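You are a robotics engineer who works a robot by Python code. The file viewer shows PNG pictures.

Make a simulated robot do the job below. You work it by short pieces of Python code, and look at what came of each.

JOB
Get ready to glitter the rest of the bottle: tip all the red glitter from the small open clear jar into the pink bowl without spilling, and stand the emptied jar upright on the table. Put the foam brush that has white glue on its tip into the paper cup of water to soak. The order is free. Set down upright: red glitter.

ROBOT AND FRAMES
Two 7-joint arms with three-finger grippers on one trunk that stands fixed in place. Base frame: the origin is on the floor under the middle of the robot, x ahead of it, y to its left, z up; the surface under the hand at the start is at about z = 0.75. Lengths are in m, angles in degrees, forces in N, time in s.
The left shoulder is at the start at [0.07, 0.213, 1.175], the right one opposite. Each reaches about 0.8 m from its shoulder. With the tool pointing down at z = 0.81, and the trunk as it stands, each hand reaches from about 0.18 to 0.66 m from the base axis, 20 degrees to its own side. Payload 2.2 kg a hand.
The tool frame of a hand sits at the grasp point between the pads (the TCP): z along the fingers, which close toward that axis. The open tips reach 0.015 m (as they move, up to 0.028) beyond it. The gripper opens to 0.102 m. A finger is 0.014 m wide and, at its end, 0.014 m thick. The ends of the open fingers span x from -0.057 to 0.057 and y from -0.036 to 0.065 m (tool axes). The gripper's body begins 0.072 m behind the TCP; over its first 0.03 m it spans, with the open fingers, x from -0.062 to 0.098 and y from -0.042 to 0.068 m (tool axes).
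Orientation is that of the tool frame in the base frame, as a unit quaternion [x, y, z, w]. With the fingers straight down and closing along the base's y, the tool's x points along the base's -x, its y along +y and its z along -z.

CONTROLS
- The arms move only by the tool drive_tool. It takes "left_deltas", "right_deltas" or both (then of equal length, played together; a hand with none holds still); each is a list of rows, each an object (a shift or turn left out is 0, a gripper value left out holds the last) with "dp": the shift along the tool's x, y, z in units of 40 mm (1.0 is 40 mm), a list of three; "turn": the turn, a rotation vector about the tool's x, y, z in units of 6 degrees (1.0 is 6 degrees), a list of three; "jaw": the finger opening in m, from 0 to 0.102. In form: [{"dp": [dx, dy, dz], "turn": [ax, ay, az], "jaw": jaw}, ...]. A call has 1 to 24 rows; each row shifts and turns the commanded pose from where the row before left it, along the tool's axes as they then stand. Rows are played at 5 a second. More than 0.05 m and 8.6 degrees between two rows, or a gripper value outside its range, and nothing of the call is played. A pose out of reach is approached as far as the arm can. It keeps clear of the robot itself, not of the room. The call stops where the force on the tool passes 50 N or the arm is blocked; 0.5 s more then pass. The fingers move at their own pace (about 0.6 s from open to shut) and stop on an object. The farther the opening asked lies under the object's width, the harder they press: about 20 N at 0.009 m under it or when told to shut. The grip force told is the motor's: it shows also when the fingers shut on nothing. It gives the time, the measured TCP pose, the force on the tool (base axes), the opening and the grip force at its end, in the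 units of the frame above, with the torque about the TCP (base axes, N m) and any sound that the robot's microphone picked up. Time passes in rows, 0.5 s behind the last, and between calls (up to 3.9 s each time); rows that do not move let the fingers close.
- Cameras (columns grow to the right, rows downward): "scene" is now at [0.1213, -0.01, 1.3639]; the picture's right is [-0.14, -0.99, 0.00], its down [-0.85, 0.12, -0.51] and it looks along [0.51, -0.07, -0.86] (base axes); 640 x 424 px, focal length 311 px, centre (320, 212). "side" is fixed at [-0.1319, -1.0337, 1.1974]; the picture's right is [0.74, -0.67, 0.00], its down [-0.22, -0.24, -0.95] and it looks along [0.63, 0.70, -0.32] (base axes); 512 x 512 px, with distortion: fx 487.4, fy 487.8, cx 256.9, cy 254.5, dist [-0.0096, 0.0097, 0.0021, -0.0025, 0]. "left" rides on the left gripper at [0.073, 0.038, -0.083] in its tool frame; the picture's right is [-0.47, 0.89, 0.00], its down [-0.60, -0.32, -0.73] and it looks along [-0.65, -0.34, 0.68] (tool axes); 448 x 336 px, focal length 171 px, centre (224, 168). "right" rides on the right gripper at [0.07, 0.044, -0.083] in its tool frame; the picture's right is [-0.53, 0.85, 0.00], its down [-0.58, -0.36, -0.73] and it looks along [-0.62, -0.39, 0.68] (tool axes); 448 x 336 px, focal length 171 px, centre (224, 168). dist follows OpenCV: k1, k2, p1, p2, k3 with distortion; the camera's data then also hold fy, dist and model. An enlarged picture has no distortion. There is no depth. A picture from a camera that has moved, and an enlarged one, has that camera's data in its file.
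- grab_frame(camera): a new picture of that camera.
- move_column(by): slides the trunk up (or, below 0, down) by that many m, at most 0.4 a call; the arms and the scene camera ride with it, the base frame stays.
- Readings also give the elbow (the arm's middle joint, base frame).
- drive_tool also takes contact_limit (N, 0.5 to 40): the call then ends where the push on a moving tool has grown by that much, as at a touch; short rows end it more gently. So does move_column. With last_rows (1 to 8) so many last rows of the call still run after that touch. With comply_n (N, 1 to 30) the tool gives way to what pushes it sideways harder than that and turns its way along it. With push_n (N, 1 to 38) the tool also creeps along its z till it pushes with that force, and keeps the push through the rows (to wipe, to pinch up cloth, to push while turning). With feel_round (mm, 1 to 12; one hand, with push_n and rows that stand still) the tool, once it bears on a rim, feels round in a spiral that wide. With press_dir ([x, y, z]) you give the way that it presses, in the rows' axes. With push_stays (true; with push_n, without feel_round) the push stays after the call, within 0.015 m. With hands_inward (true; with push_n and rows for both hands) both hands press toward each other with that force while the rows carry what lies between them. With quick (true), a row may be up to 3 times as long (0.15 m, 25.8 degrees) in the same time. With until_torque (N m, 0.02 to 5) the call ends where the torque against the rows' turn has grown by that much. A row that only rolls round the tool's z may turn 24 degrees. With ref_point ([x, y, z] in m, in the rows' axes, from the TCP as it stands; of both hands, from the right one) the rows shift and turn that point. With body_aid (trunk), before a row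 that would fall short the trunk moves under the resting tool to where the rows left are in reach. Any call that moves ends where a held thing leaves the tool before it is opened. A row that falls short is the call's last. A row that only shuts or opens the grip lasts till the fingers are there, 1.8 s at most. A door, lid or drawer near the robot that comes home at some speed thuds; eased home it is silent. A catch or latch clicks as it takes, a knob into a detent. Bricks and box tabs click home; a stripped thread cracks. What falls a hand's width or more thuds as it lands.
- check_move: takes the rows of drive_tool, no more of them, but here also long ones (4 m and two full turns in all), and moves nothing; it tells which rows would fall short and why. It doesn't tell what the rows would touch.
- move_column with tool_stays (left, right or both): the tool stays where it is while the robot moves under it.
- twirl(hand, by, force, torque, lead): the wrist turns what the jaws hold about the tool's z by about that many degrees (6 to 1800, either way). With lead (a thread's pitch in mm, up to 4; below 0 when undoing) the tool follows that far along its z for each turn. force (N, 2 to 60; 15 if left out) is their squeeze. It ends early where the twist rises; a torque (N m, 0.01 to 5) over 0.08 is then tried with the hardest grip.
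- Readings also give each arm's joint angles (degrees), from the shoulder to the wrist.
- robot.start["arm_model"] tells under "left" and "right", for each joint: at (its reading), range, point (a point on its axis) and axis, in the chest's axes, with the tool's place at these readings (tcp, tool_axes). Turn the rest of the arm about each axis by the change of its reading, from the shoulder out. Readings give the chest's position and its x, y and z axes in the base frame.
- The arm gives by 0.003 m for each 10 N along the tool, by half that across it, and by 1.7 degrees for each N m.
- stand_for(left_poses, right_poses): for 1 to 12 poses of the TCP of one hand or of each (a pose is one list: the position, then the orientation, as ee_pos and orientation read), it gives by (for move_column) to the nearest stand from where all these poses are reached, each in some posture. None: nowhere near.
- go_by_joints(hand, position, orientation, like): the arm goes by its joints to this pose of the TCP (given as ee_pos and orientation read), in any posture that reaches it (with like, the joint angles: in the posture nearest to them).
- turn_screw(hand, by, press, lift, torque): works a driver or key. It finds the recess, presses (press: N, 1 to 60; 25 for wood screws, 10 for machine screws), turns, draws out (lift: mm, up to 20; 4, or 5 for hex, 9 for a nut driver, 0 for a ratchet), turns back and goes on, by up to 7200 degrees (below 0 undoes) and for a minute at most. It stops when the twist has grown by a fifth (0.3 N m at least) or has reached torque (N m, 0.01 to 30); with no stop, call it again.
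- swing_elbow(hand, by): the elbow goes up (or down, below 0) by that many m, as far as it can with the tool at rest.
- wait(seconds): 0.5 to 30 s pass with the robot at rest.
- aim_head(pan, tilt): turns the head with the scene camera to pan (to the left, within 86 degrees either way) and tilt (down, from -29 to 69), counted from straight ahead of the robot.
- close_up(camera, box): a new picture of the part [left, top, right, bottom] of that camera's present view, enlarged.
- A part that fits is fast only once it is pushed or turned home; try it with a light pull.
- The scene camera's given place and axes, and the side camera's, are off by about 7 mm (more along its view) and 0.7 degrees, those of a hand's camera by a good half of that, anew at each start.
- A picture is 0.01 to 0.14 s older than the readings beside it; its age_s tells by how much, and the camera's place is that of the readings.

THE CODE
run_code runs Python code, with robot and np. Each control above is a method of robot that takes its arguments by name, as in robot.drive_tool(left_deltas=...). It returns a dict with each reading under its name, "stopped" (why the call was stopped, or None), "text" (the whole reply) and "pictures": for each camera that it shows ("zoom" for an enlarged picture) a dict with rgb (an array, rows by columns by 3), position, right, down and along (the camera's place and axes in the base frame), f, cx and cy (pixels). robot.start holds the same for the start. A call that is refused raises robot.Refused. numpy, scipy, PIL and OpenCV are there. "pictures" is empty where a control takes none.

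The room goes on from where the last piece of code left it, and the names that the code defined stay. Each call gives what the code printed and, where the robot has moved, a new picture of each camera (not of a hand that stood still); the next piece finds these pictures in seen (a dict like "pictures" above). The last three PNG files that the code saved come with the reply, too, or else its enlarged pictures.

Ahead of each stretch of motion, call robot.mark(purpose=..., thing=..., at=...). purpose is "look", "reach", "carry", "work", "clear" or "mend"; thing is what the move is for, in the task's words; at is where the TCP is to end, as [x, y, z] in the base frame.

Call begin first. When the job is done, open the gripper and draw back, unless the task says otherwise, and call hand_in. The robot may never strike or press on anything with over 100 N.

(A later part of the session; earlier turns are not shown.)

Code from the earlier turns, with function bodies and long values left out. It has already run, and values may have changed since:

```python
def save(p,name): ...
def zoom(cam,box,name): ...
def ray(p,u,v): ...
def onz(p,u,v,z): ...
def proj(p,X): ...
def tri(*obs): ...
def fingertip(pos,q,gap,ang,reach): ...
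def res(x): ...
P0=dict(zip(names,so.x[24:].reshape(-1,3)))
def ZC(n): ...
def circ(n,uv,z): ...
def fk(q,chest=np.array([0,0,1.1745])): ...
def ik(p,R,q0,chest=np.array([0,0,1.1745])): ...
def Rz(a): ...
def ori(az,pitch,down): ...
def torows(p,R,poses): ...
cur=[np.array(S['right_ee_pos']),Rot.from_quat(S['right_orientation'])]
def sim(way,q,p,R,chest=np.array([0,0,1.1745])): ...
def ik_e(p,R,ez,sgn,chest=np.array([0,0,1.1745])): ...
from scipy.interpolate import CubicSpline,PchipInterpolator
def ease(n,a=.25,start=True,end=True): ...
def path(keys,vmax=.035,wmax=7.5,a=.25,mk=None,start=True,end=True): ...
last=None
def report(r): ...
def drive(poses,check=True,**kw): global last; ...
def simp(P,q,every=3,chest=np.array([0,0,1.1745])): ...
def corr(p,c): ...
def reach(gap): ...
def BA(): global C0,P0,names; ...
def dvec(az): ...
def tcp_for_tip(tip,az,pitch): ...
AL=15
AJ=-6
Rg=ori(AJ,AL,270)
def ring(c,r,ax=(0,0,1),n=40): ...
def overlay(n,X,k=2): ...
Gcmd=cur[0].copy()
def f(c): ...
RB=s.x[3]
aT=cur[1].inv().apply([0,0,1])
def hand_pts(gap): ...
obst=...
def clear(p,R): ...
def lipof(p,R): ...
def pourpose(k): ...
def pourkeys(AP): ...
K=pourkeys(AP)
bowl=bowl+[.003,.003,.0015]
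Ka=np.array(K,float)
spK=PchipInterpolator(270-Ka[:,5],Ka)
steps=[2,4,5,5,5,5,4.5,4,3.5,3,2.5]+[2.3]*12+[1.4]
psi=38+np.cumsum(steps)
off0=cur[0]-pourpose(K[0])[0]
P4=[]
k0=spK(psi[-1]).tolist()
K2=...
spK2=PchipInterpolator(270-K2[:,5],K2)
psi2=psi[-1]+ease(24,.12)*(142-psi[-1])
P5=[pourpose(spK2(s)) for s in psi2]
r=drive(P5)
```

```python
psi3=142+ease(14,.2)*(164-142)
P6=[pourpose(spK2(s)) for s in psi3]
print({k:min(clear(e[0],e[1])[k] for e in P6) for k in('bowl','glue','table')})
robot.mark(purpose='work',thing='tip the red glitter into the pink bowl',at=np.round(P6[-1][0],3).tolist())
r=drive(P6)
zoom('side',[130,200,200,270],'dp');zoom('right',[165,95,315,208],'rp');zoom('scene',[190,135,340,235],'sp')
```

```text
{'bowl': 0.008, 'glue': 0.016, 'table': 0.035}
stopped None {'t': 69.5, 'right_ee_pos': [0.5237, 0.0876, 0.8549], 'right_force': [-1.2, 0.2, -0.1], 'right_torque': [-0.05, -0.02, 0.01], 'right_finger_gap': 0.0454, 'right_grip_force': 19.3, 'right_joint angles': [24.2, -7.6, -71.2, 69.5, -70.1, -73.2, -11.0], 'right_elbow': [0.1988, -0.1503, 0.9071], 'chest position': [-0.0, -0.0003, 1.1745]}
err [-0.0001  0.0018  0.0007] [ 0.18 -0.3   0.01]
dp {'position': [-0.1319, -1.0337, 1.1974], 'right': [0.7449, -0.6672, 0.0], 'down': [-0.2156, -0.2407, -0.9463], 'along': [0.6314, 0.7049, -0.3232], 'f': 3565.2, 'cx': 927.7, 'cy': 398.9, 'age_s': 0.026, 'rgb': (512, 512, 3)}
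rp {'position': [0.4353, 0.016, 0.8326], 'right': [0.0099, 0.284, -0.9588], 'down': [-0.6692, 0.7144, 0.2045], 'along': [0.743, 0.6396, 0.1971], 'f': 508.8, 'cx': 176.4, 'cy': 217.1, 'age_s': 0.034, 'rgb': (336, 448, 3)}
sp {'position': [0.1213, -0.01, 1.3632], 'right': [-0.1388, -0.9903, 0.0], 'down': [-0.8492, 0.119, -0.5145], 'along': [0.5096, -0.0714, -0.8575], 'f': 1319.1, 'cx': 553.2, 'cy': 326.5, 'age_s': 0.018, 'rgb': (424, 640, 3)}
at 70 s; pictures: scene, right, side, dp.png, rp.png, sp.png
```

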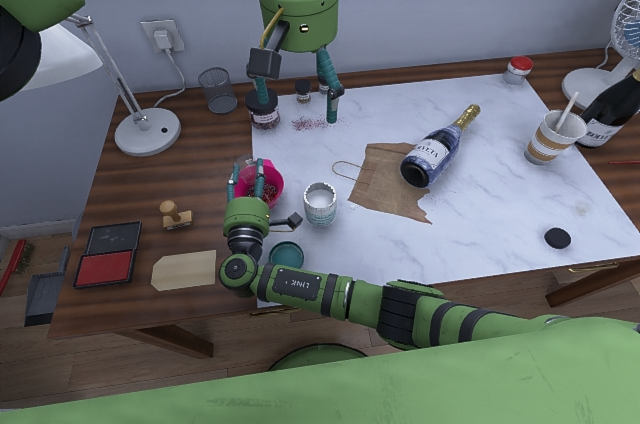

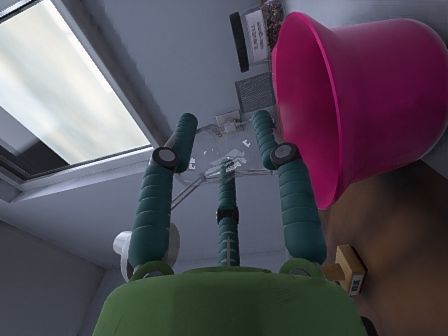

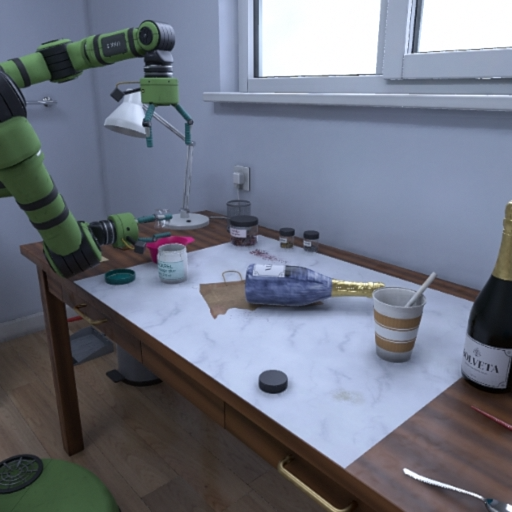

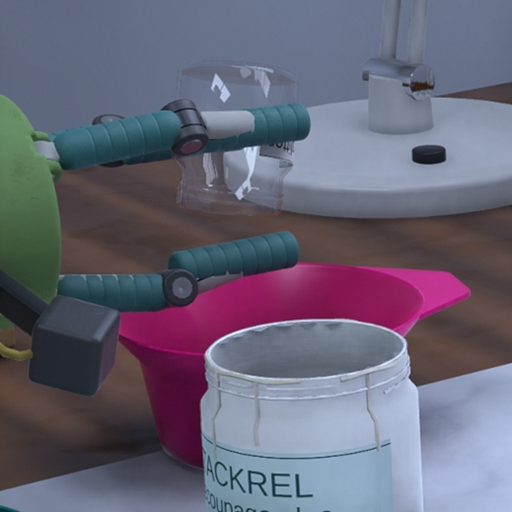

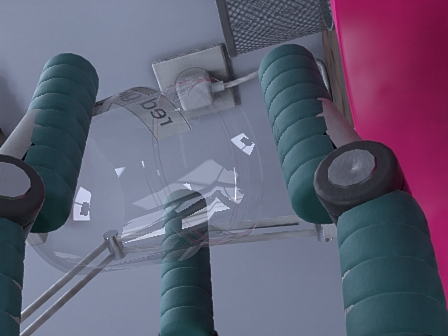

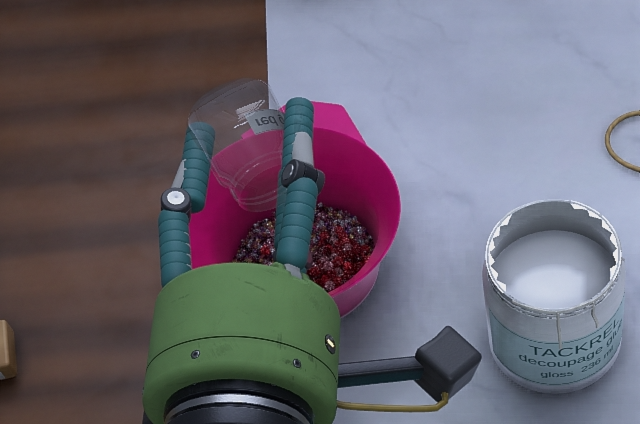

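```python
kk=spK2(164)
hov=Gcmd+[0,0,.012]
P7=path([[*cur[0],*kk[3:6],0],[.522,.09,.885,2,4,133,0],[.507,.07,.912,19,10,188,0],[.472,-.02,.916,33,14,230,0],[.44,-.15,.91,36,15,255,0],[.418,-.31,.888,20,15,268,0],[.406,-.425,.85,2,15,270,0],[*hov,AJ,AL,270,0]],vmax=.038,wmax=8.3,a=.13)
P7=[(e[0],e[1],None) for e in P7];print(len(P7))
for e in P7[::2]: print(np.round(e[0],3),clear(e[0],e[1]))
qq=simp(P7,last['right_joint angles'],3)
print(robot.check_move(right_deltas=torows(*cur,P7[1::2]+[P7[-1]]))['text'])
```

```text
33
[0.524 0.086 0.856] {'bowl': 0.012, 'glue': 0.023, 'bottle': 0.274, 'table': 0.051}
[0.523 0.089 0.869] {'bowl': 0.027, 'glue': 0.03, 'bottle': 0.273, 'table': 0.061}
[0.522 0.09  0.885] {'bowl': 0.046, 'glue': 0.06, 'bottle': 0.276, 'table': 0.075}
[0.52  0.088 0.895] {'bowl': 0.063, 'glue': 0.078, 'bottle': 0.285, 'table': 0.089}
[0.516 0.084 0.903] {'bowl': 0.067, 'glue': 0.07, 'bottle': 0.298, 'table': 0.099}
[0.511 0.076 0.91 ] {'bowl': 0.068, 'glue': 0.058, 'bottle': 0.299, 'table': 0.11}
[0.505 0.067 0.913] {'bowl': 0.07, 'glue': 0.056, 'bottle': 0.278, 'table': 0.122}
[0.495 0.044 0.914] {'bowl': 0.072, 'glue': 0.055, 'bottle': 0.253, 'table': 0.124}
[0.482 0.008 0.916] {'bowl': 0.072, 'glue': 0.045, 'bottle': 0.225, 'table': 0.123}
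[ 0.466 -0.04   0.916] {'bowl': 0.091, 'glue': 0.037, 'bottle': 0.191, 'table': 0.12}
[ 0.449 -0.106  0.913] {'bowl': 0.137, 'glue': 0.039, 'bottle': 0.161, 'table': 0.117}
[ 0.435 -0.179  0.908] {'bowl': 0.201, 'glue': 0.081, 'bottle': 0.118, 'table': 0.113}
[ 0.425 -0.252  0.898] {'bowl': 0.265, 'glue': 0.144, 'bottle': 0.075, 'table': 0.105}
[ 0.416 -0.324  0.885] {'bowl': 0.331, 'glue': 0.213, 'bottle': 0.066, 'table': 0.093}
[ 0.409 -0.395  0.865] {'bowl': 0.4, 'glue': 0.282, 'bottle': 0.095, 'table': 0.074}
[ 0.405 -0.445  0.827] {'bowl': 0.424, 'glue': 0.302, 'bottle': 0.12, 'table': 0.035}
[ 0.404 -0.457  0.803] {'bowl': 0.425, 'glue': 0.303, 'bottle': 0.127, 'table': 0.012}
   2 [0.523 0.089 0.869] [ 25.  -5. -72.  76. -65. -72. -28.] dq 9 er 0.0 [ 0.21 -0.16  0.91]
   5 [0.521 0.09  0.89 ] [ 29.   1. -75.  87. -55. -71. -56.] dq 9 er 0.0 [ 0.22 -0.19  0.91]
   8 [0.516 0.084 0.903] [ 34.   8. -79.  97. -45. -71. -81.] dq 8 er 0.0 [ 0.25 -0.23  0.93]
   11 [0.508 0.072 0.911] [  42.   16.  -85.  106.  -35.  -69. -102.] dq 6 er 0.0 [ 0.27 -0.27  0.95]
   14 [0.495 0.044 0.914] [  50.   27.  -93.  115.  -29.  -64. -119.] dq 5 er 0.0 [ 0.29 -0.32  0.99]
   17 [ 0.474 -0.014  0.916] [  58.   42. -102.  125.  -30.  -55. -133.] dq 5 er 0.0 [ 0.27 -0.39  1.04]
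   20 [ 0.449 -0.106  0.913] [  62.   62. -109.  130.  -43.  -41. -142.] dq 7 er 0.0 [ 0.21 -0.47  1.09]
   23 [ 0.43  -0.215  0.904] [  60.   81. -110.  128.  -69.  -32. -131.] dq 8 er 0.0 [ 0.13 -0.51  1.13]
   26 [ 0.416 -0.324  0.885] [  56.   90. -113.  123.  -78.  -40. -124.] dq 3 er 0.0 [ 0.09 -0.51  1.15]
   29 [ 0.406 -0.426  0.849] [  53.   89. -117.  112.  -73.  -53. -118.] dq 5 er 0.0 [ 0.09 -0.51  1.15]
   32 [ 0.404 -0.457  0.803] [  48.   81. -119.  103.  -66.  -62. -116.] dq 1 er 0.0 [ 0.11 -0.51  1.12]
every row is in reach
at 72 s; pictures: scene, side
```

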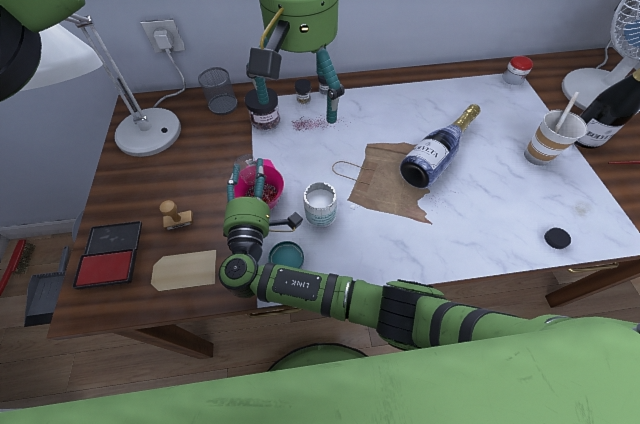

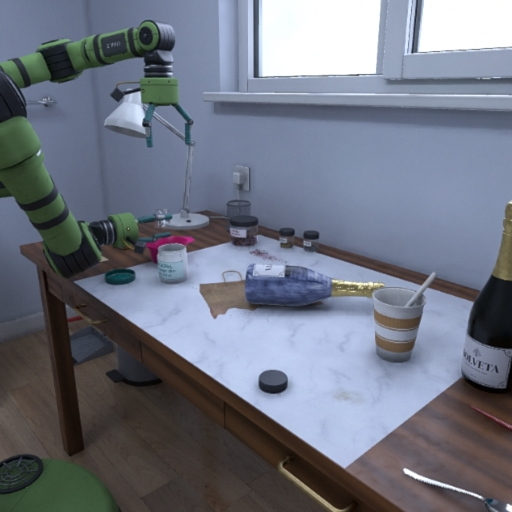

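```python
robot.mark(purpose='carry',thing='emptied jar, upright onto the table',at=np.round(Gcmd,3).tolist())
r=drive(P7[:9],check=False)
if not r['stopped']: r=drive(P7[9:],check=False)
zoom('side',[215,285,305,375],'dj5');zoom('right',[140,85,300,205],'rj5');zoom('scene',[190,135,340,235],'sp')
```

```text
stopped None {'t': 75.2, 'right_ee_pos': [0.5155, 0.0844, 0.904], 'right_force': [0.3, -0.8, -0.1], 'right_torque': [-0.02, 0.0, 0.01], 'right_finger_gap': 0.0454, 'right_grip_force': 19.7, 'right_joint angles': [33.6, 8.1, -78.1, 97.1, -45.5, -69.8, -81.6], 'right_elbow': [0.2416, -0.2294, 0.924], 'chest position': [-0.0, -0.0, 1.1746]}
err [-0.0006  0.0008  0.0005] [ 0.04 -0.13 -0.04]
stopped None {'t': 80.6, 'right_ee_pos': [0.4037, -0.4541, 0.8048], 'right_force': [-0.2, 0.0, -0.2], 'right_torque': [0.01, -0.04, 0.02], 'right_finger_gap': 0.0454, 'right_grip_force': 19.1, 'right_joint angles': [46.6, 81.0, -117.5, 103.0, -66.9, -62.1, -115.7], 'right_elbow': [0.113, -0.5083, 1.1159], 'chest position': [-0.0001, -0.0003, 1.1746]}
err [-0.0001  0.0025  0.0015] [ 0.04 -0.15  0.21]
dj5 {'position': [-0.1319, -1.0337, 1.1974], 'right': [0.7449, -0.6672, 0.0], 'down': [-0.2156, -0.2407, -0.9463], 'along': [0.6314, 0.7049, -0.3232], 'f': 2770.8, 'cx': 237.7, 'cy': -172.6, 'age_s': 0.045, 'rgb': (512, 512, 3)}
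rj5 {'position': [0.3422, -0.3794, 0.8683], 'right': [0.1613, -0.5532, 0.8173], 'down': [-0.8539, -0.4933, -0.1654], 'along': [0.4947, -0.6712, -0.552], 'f': 479.1, 'cx': 235.2, 'cy': 232.4, 'age_s': 0.019, 'rgb': (336, 448, 3)}
sp {'position': [0.1213, -0.01, 1.3633], 'right': [-0.1388, -0.9903, 0.0], 'down': [-0.8492, 0.119, -0.5145], 'along': [0.5096, -0.0714, -0.8575], 'f': 1319.1, 'cx': 553.2, 'cy': 326.5, 'age_s': 0.037, 'rgb': (424, 640, 3)}
at 81 s; pictures: scene, right, side, dj5.png, rj5.png, sp.png
```

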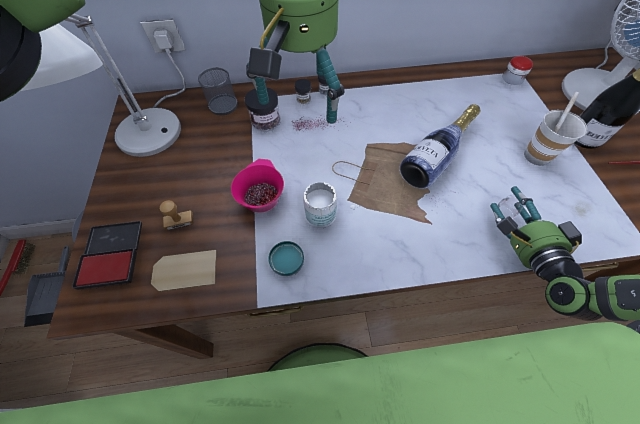

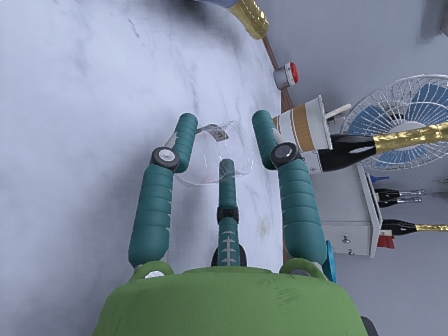

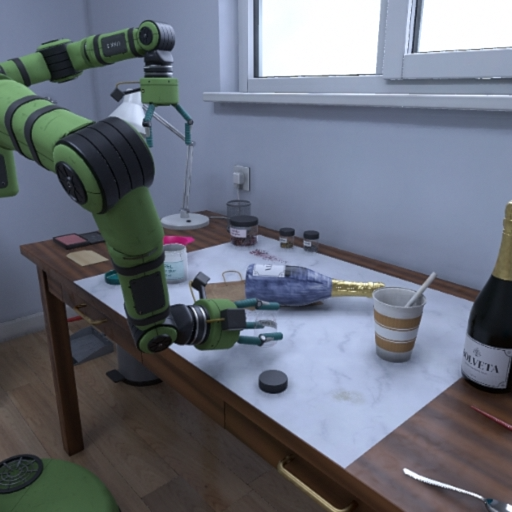

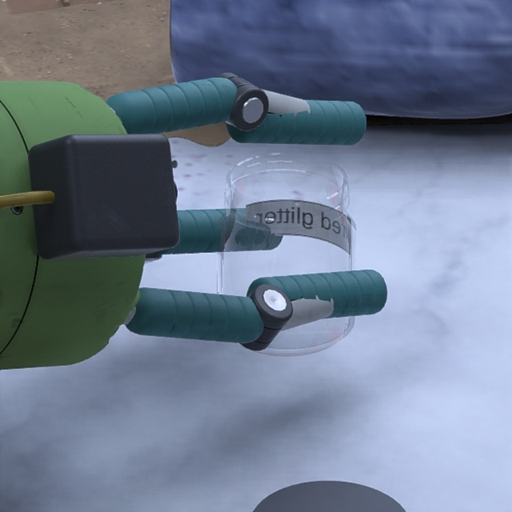

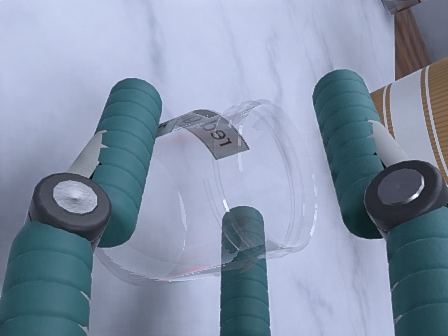

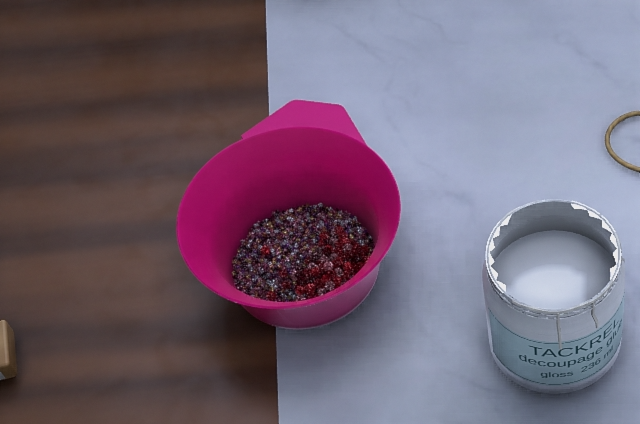

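```python
c0=cur[0].copy()
P=[(c0-[0,0,d],cur[1],None) for d in(.004,.008,.0105,.0122,.0135,.0146)]
r=drive(P,check=False,contact_limit=2.5)
zoom('side',[215,290,305,380],'dj6')
```

```text
t: 85.4
left_ee_pos: [0.4764, -0.0339, 1.0913]
left_orientation: [-0.002, 1.0, 0.0, 0.0]
left_force: [-0.3, -0.3, -0.3]
left_torque: [0.03, 0.02, 0.0]
left_finger_gap: 0.0999
left_grip_force: 0.0
left_joint angles: [106.9, 6.2, -88.6, 75.9, -74.4, 97.1, -109.0]
left_elbow: [0.3624, 0.2188, 1.264]
right_ee_pos: [0.4031, -0.456, 0.7915]
right_orientation: [0.588, 0.531, 0.409, 0.452]
right_force: [0.6, 0.1, 0.5]
right_torque: [0.01, 0.0, 0.02]
right_finger_gap: 0.0454
right_grip_force: 19.6
right_joint angles: [45.2, 78.7, -117.5, 100.2, -66.9, -63.3, -114.3]
right_elbow: [0.1203, -0.5044, 1.1059]
right joints allow a turn about the tool's z of: [280.0, -60.0]
trunk travel left (down, up): [-0.712, 0.228]
chest position: [-0.0, -0.0002, 1.1745]
chest axes: [[1.0, 0.0, 0.0], [0.0, 1.0, 0.0], [0.0, 0.0, 1.0]]
head pan, tilt: [-8.0, 59.0]
stopped in row 6 (right hand): the force on the tool changed by as much as was asked; the commanded pose now lies on the row's line, as far along as the tool got
dj6 {'position': [-0.1319, -1.0337, 1.1974], 'right': [0.7449, -0.6672, 0.0], 'down': [-0.2156, -0.2407, -0.9463], 'along': [0.6314, 0.7049, -0.3232], 'f': 2770.8, 'cx': 237.7, 'cy': -201.1, 'age_s': 0.014, 'rgb': (512, 512, 3)}
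at 86 s; pictures: scene, right, side, dj6.png
```

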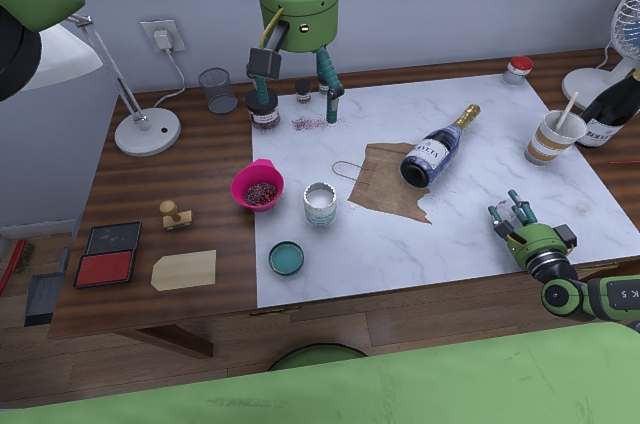

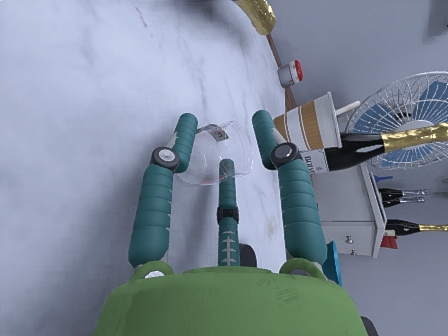

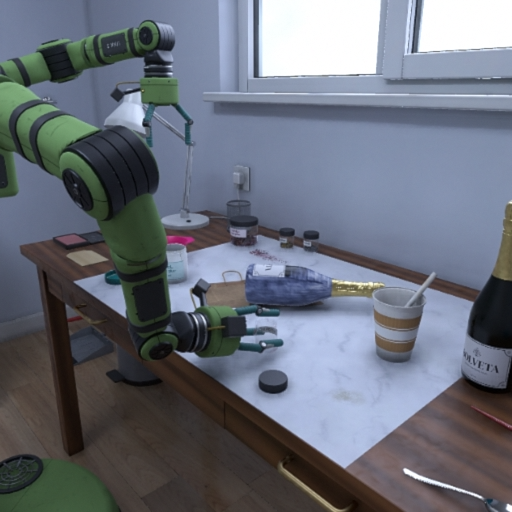

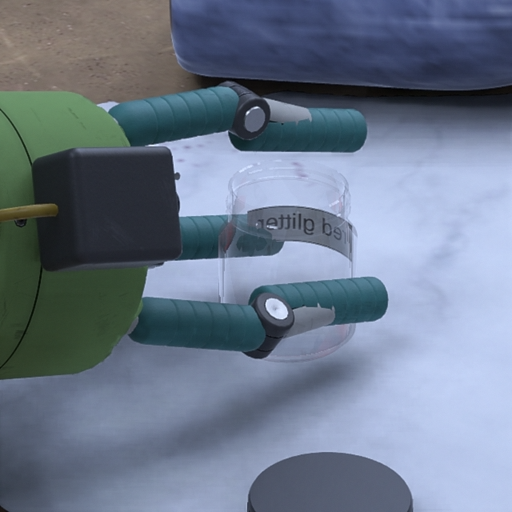

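```python
cur[1]=Rg; c0=cur[0].copy(); endp=c0-.06*dvec(AJ)+[0,0,.14]
robot.mark(purpose='clear',thing='emptied jar',at=np.round(endp,3).tolist())
P=[(c0,Rg,j) for j in(.047,.058,.07)]+path([[*c0,AJ,AL,270,.07],[*(c0-.028*dvec(AJ)+[0,0,.02]),AJ,AL,270,.076],[*(c0-.052*dvec(AJ)+[0,0,.07]),AJ,18,270,.092],[*endp,AJ,24,270,.1]],vmax=.028,a=.4)
r=drive(P)
zoom('side',[226,298,306,378],'dj7');zoom('scene',[130,110,430,310],'sf');zoom('scene',[490,70,640,170],'sf2')
```

```text
stopped None {'t': 89.3, 'right_ee_pos': [0.3441, -0.4493, 0.9319], 'right_force': [-1.0, -1.1, 1.0], 'right_torque': [-0.02, -0.05, 0.02], 'right_finger_gap': 0.0968, 'right_grip_force': 0.1, 'right_joint angles': [47.1, 114.5, -103.8, 134.4, -57.5, -38.7, -130.1], 'right_elbow': [-0.0086, -0.498, 1.2367], 'chest position': [-0.0, -0.0001, 1.1743]}
err [0.0007 0.0004 0.0004] [ 0.12 -0.19 -0.01]
dj7 {'position': [-0.1319, -1.0337, 1.1974], 'right': [0.7449, -0.6672, 0.0], 'down': [-0.2156, -0.2407, -0.9463], 'along': [0.6314, 0.7049, -0.3232], 'f': 3118.2, 'cx': 197.2, 'cy': -277.6, 'age_s': 0.037, 'rgb': (512, 512, 3)}
sf {'position': [0.1213, -0.0099, 1.363], 'right': [-0.1388, -0.9903, 0.0001], 'down': [-0.8492, 0.119, -0.5145], 'along': [0.5096, -0.0715, -0.8575], 'f': 659.6, 'cx': 404.8, 'cy': 216.2, 'age_s': 0.017, 'rgb': (424, 640, 3)}
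sf2 {'position': [0.1213, -0.0099, 1.363], 'right': [-0.1388, -0.9903, 0.0001], 'down': [-0.8492, 0.119, -0.5145], 'along': [0.5096, -0.0715, -0.8575], 'f': 1319.1, 'cx': -716.8, 'cy': 602.1, 'age_s': 0.017, 'rgb': (424, 640, 3)}
at 89 s; pictures: scene, right, side, dj7.png, sf.png, sf2.png
```

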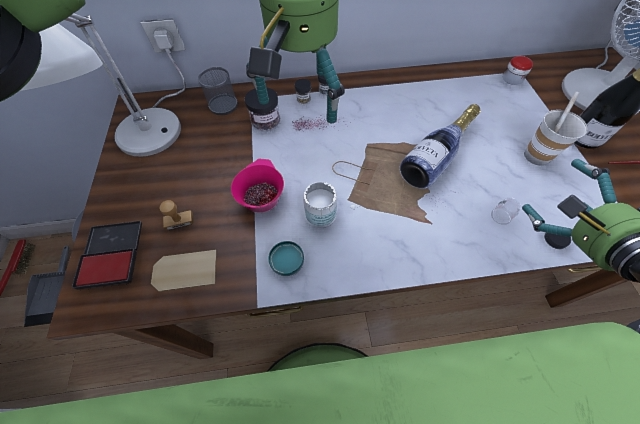

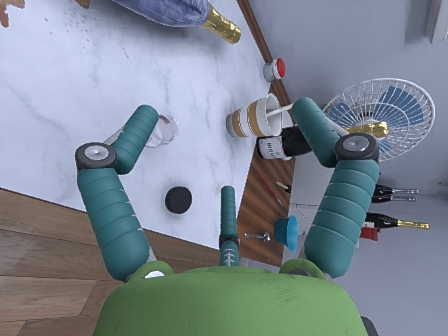

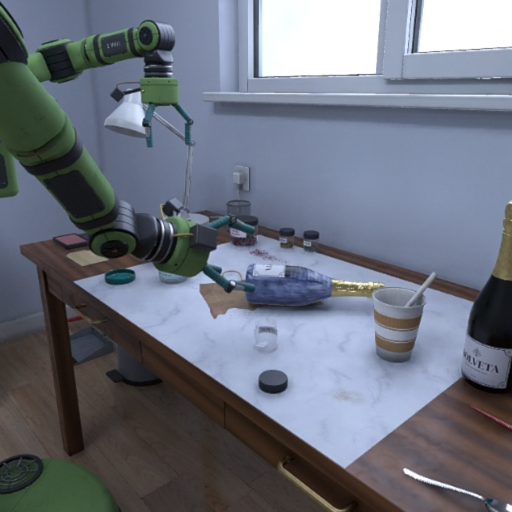

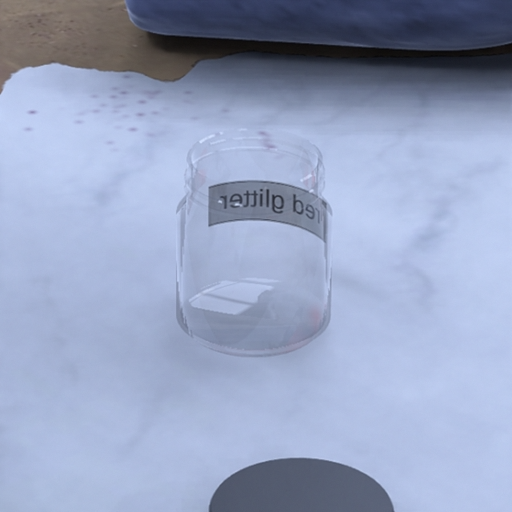

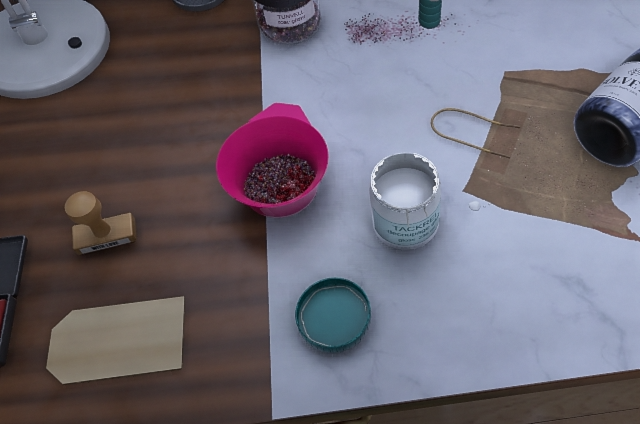

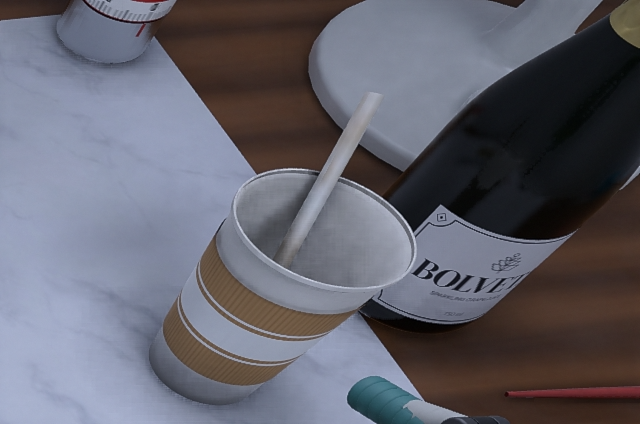

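```python
zoom('left',[180,0,340,120],'lf');zoom('side',[100,190,240,330],'df')
```

```text
lf {'position': [0.4036, 0.0031, 1.1743], 'right': [0.4641, 0.8858, 0.001], 'down': [0.6037, -0.3172, 0.7314], 'along': [0.6482, -0.3389, -0.6819], 'f': 479.1, 'cx': 123.2, 'cy': 470.4, 'age_s': 0.046, 'rgb': (336, 448, 3)}
df {'position': [-0.1319, -1.0337, 1.1974], 'right': [0.7449, -0.6672, 0.0], 'down': [-0.2156, -0.2407, -0.9463], 'along': [0.6314, 0.7049, -0.3232], 'f': 1783.6, 'cx': 573.5, 'cy': 236.2, 'age_s': 0.037, 'rgb': (512, 512, 3)}
at 89 s; pictures: lf.png, df.png
```

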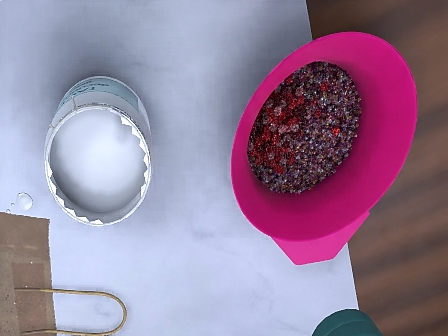

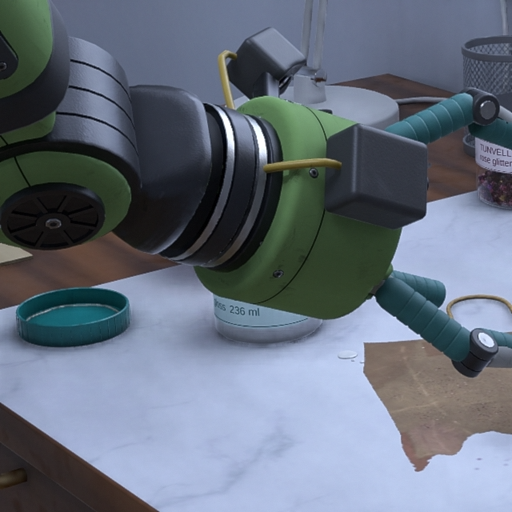

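Request:
hand_in()

```text
Handed in.
```

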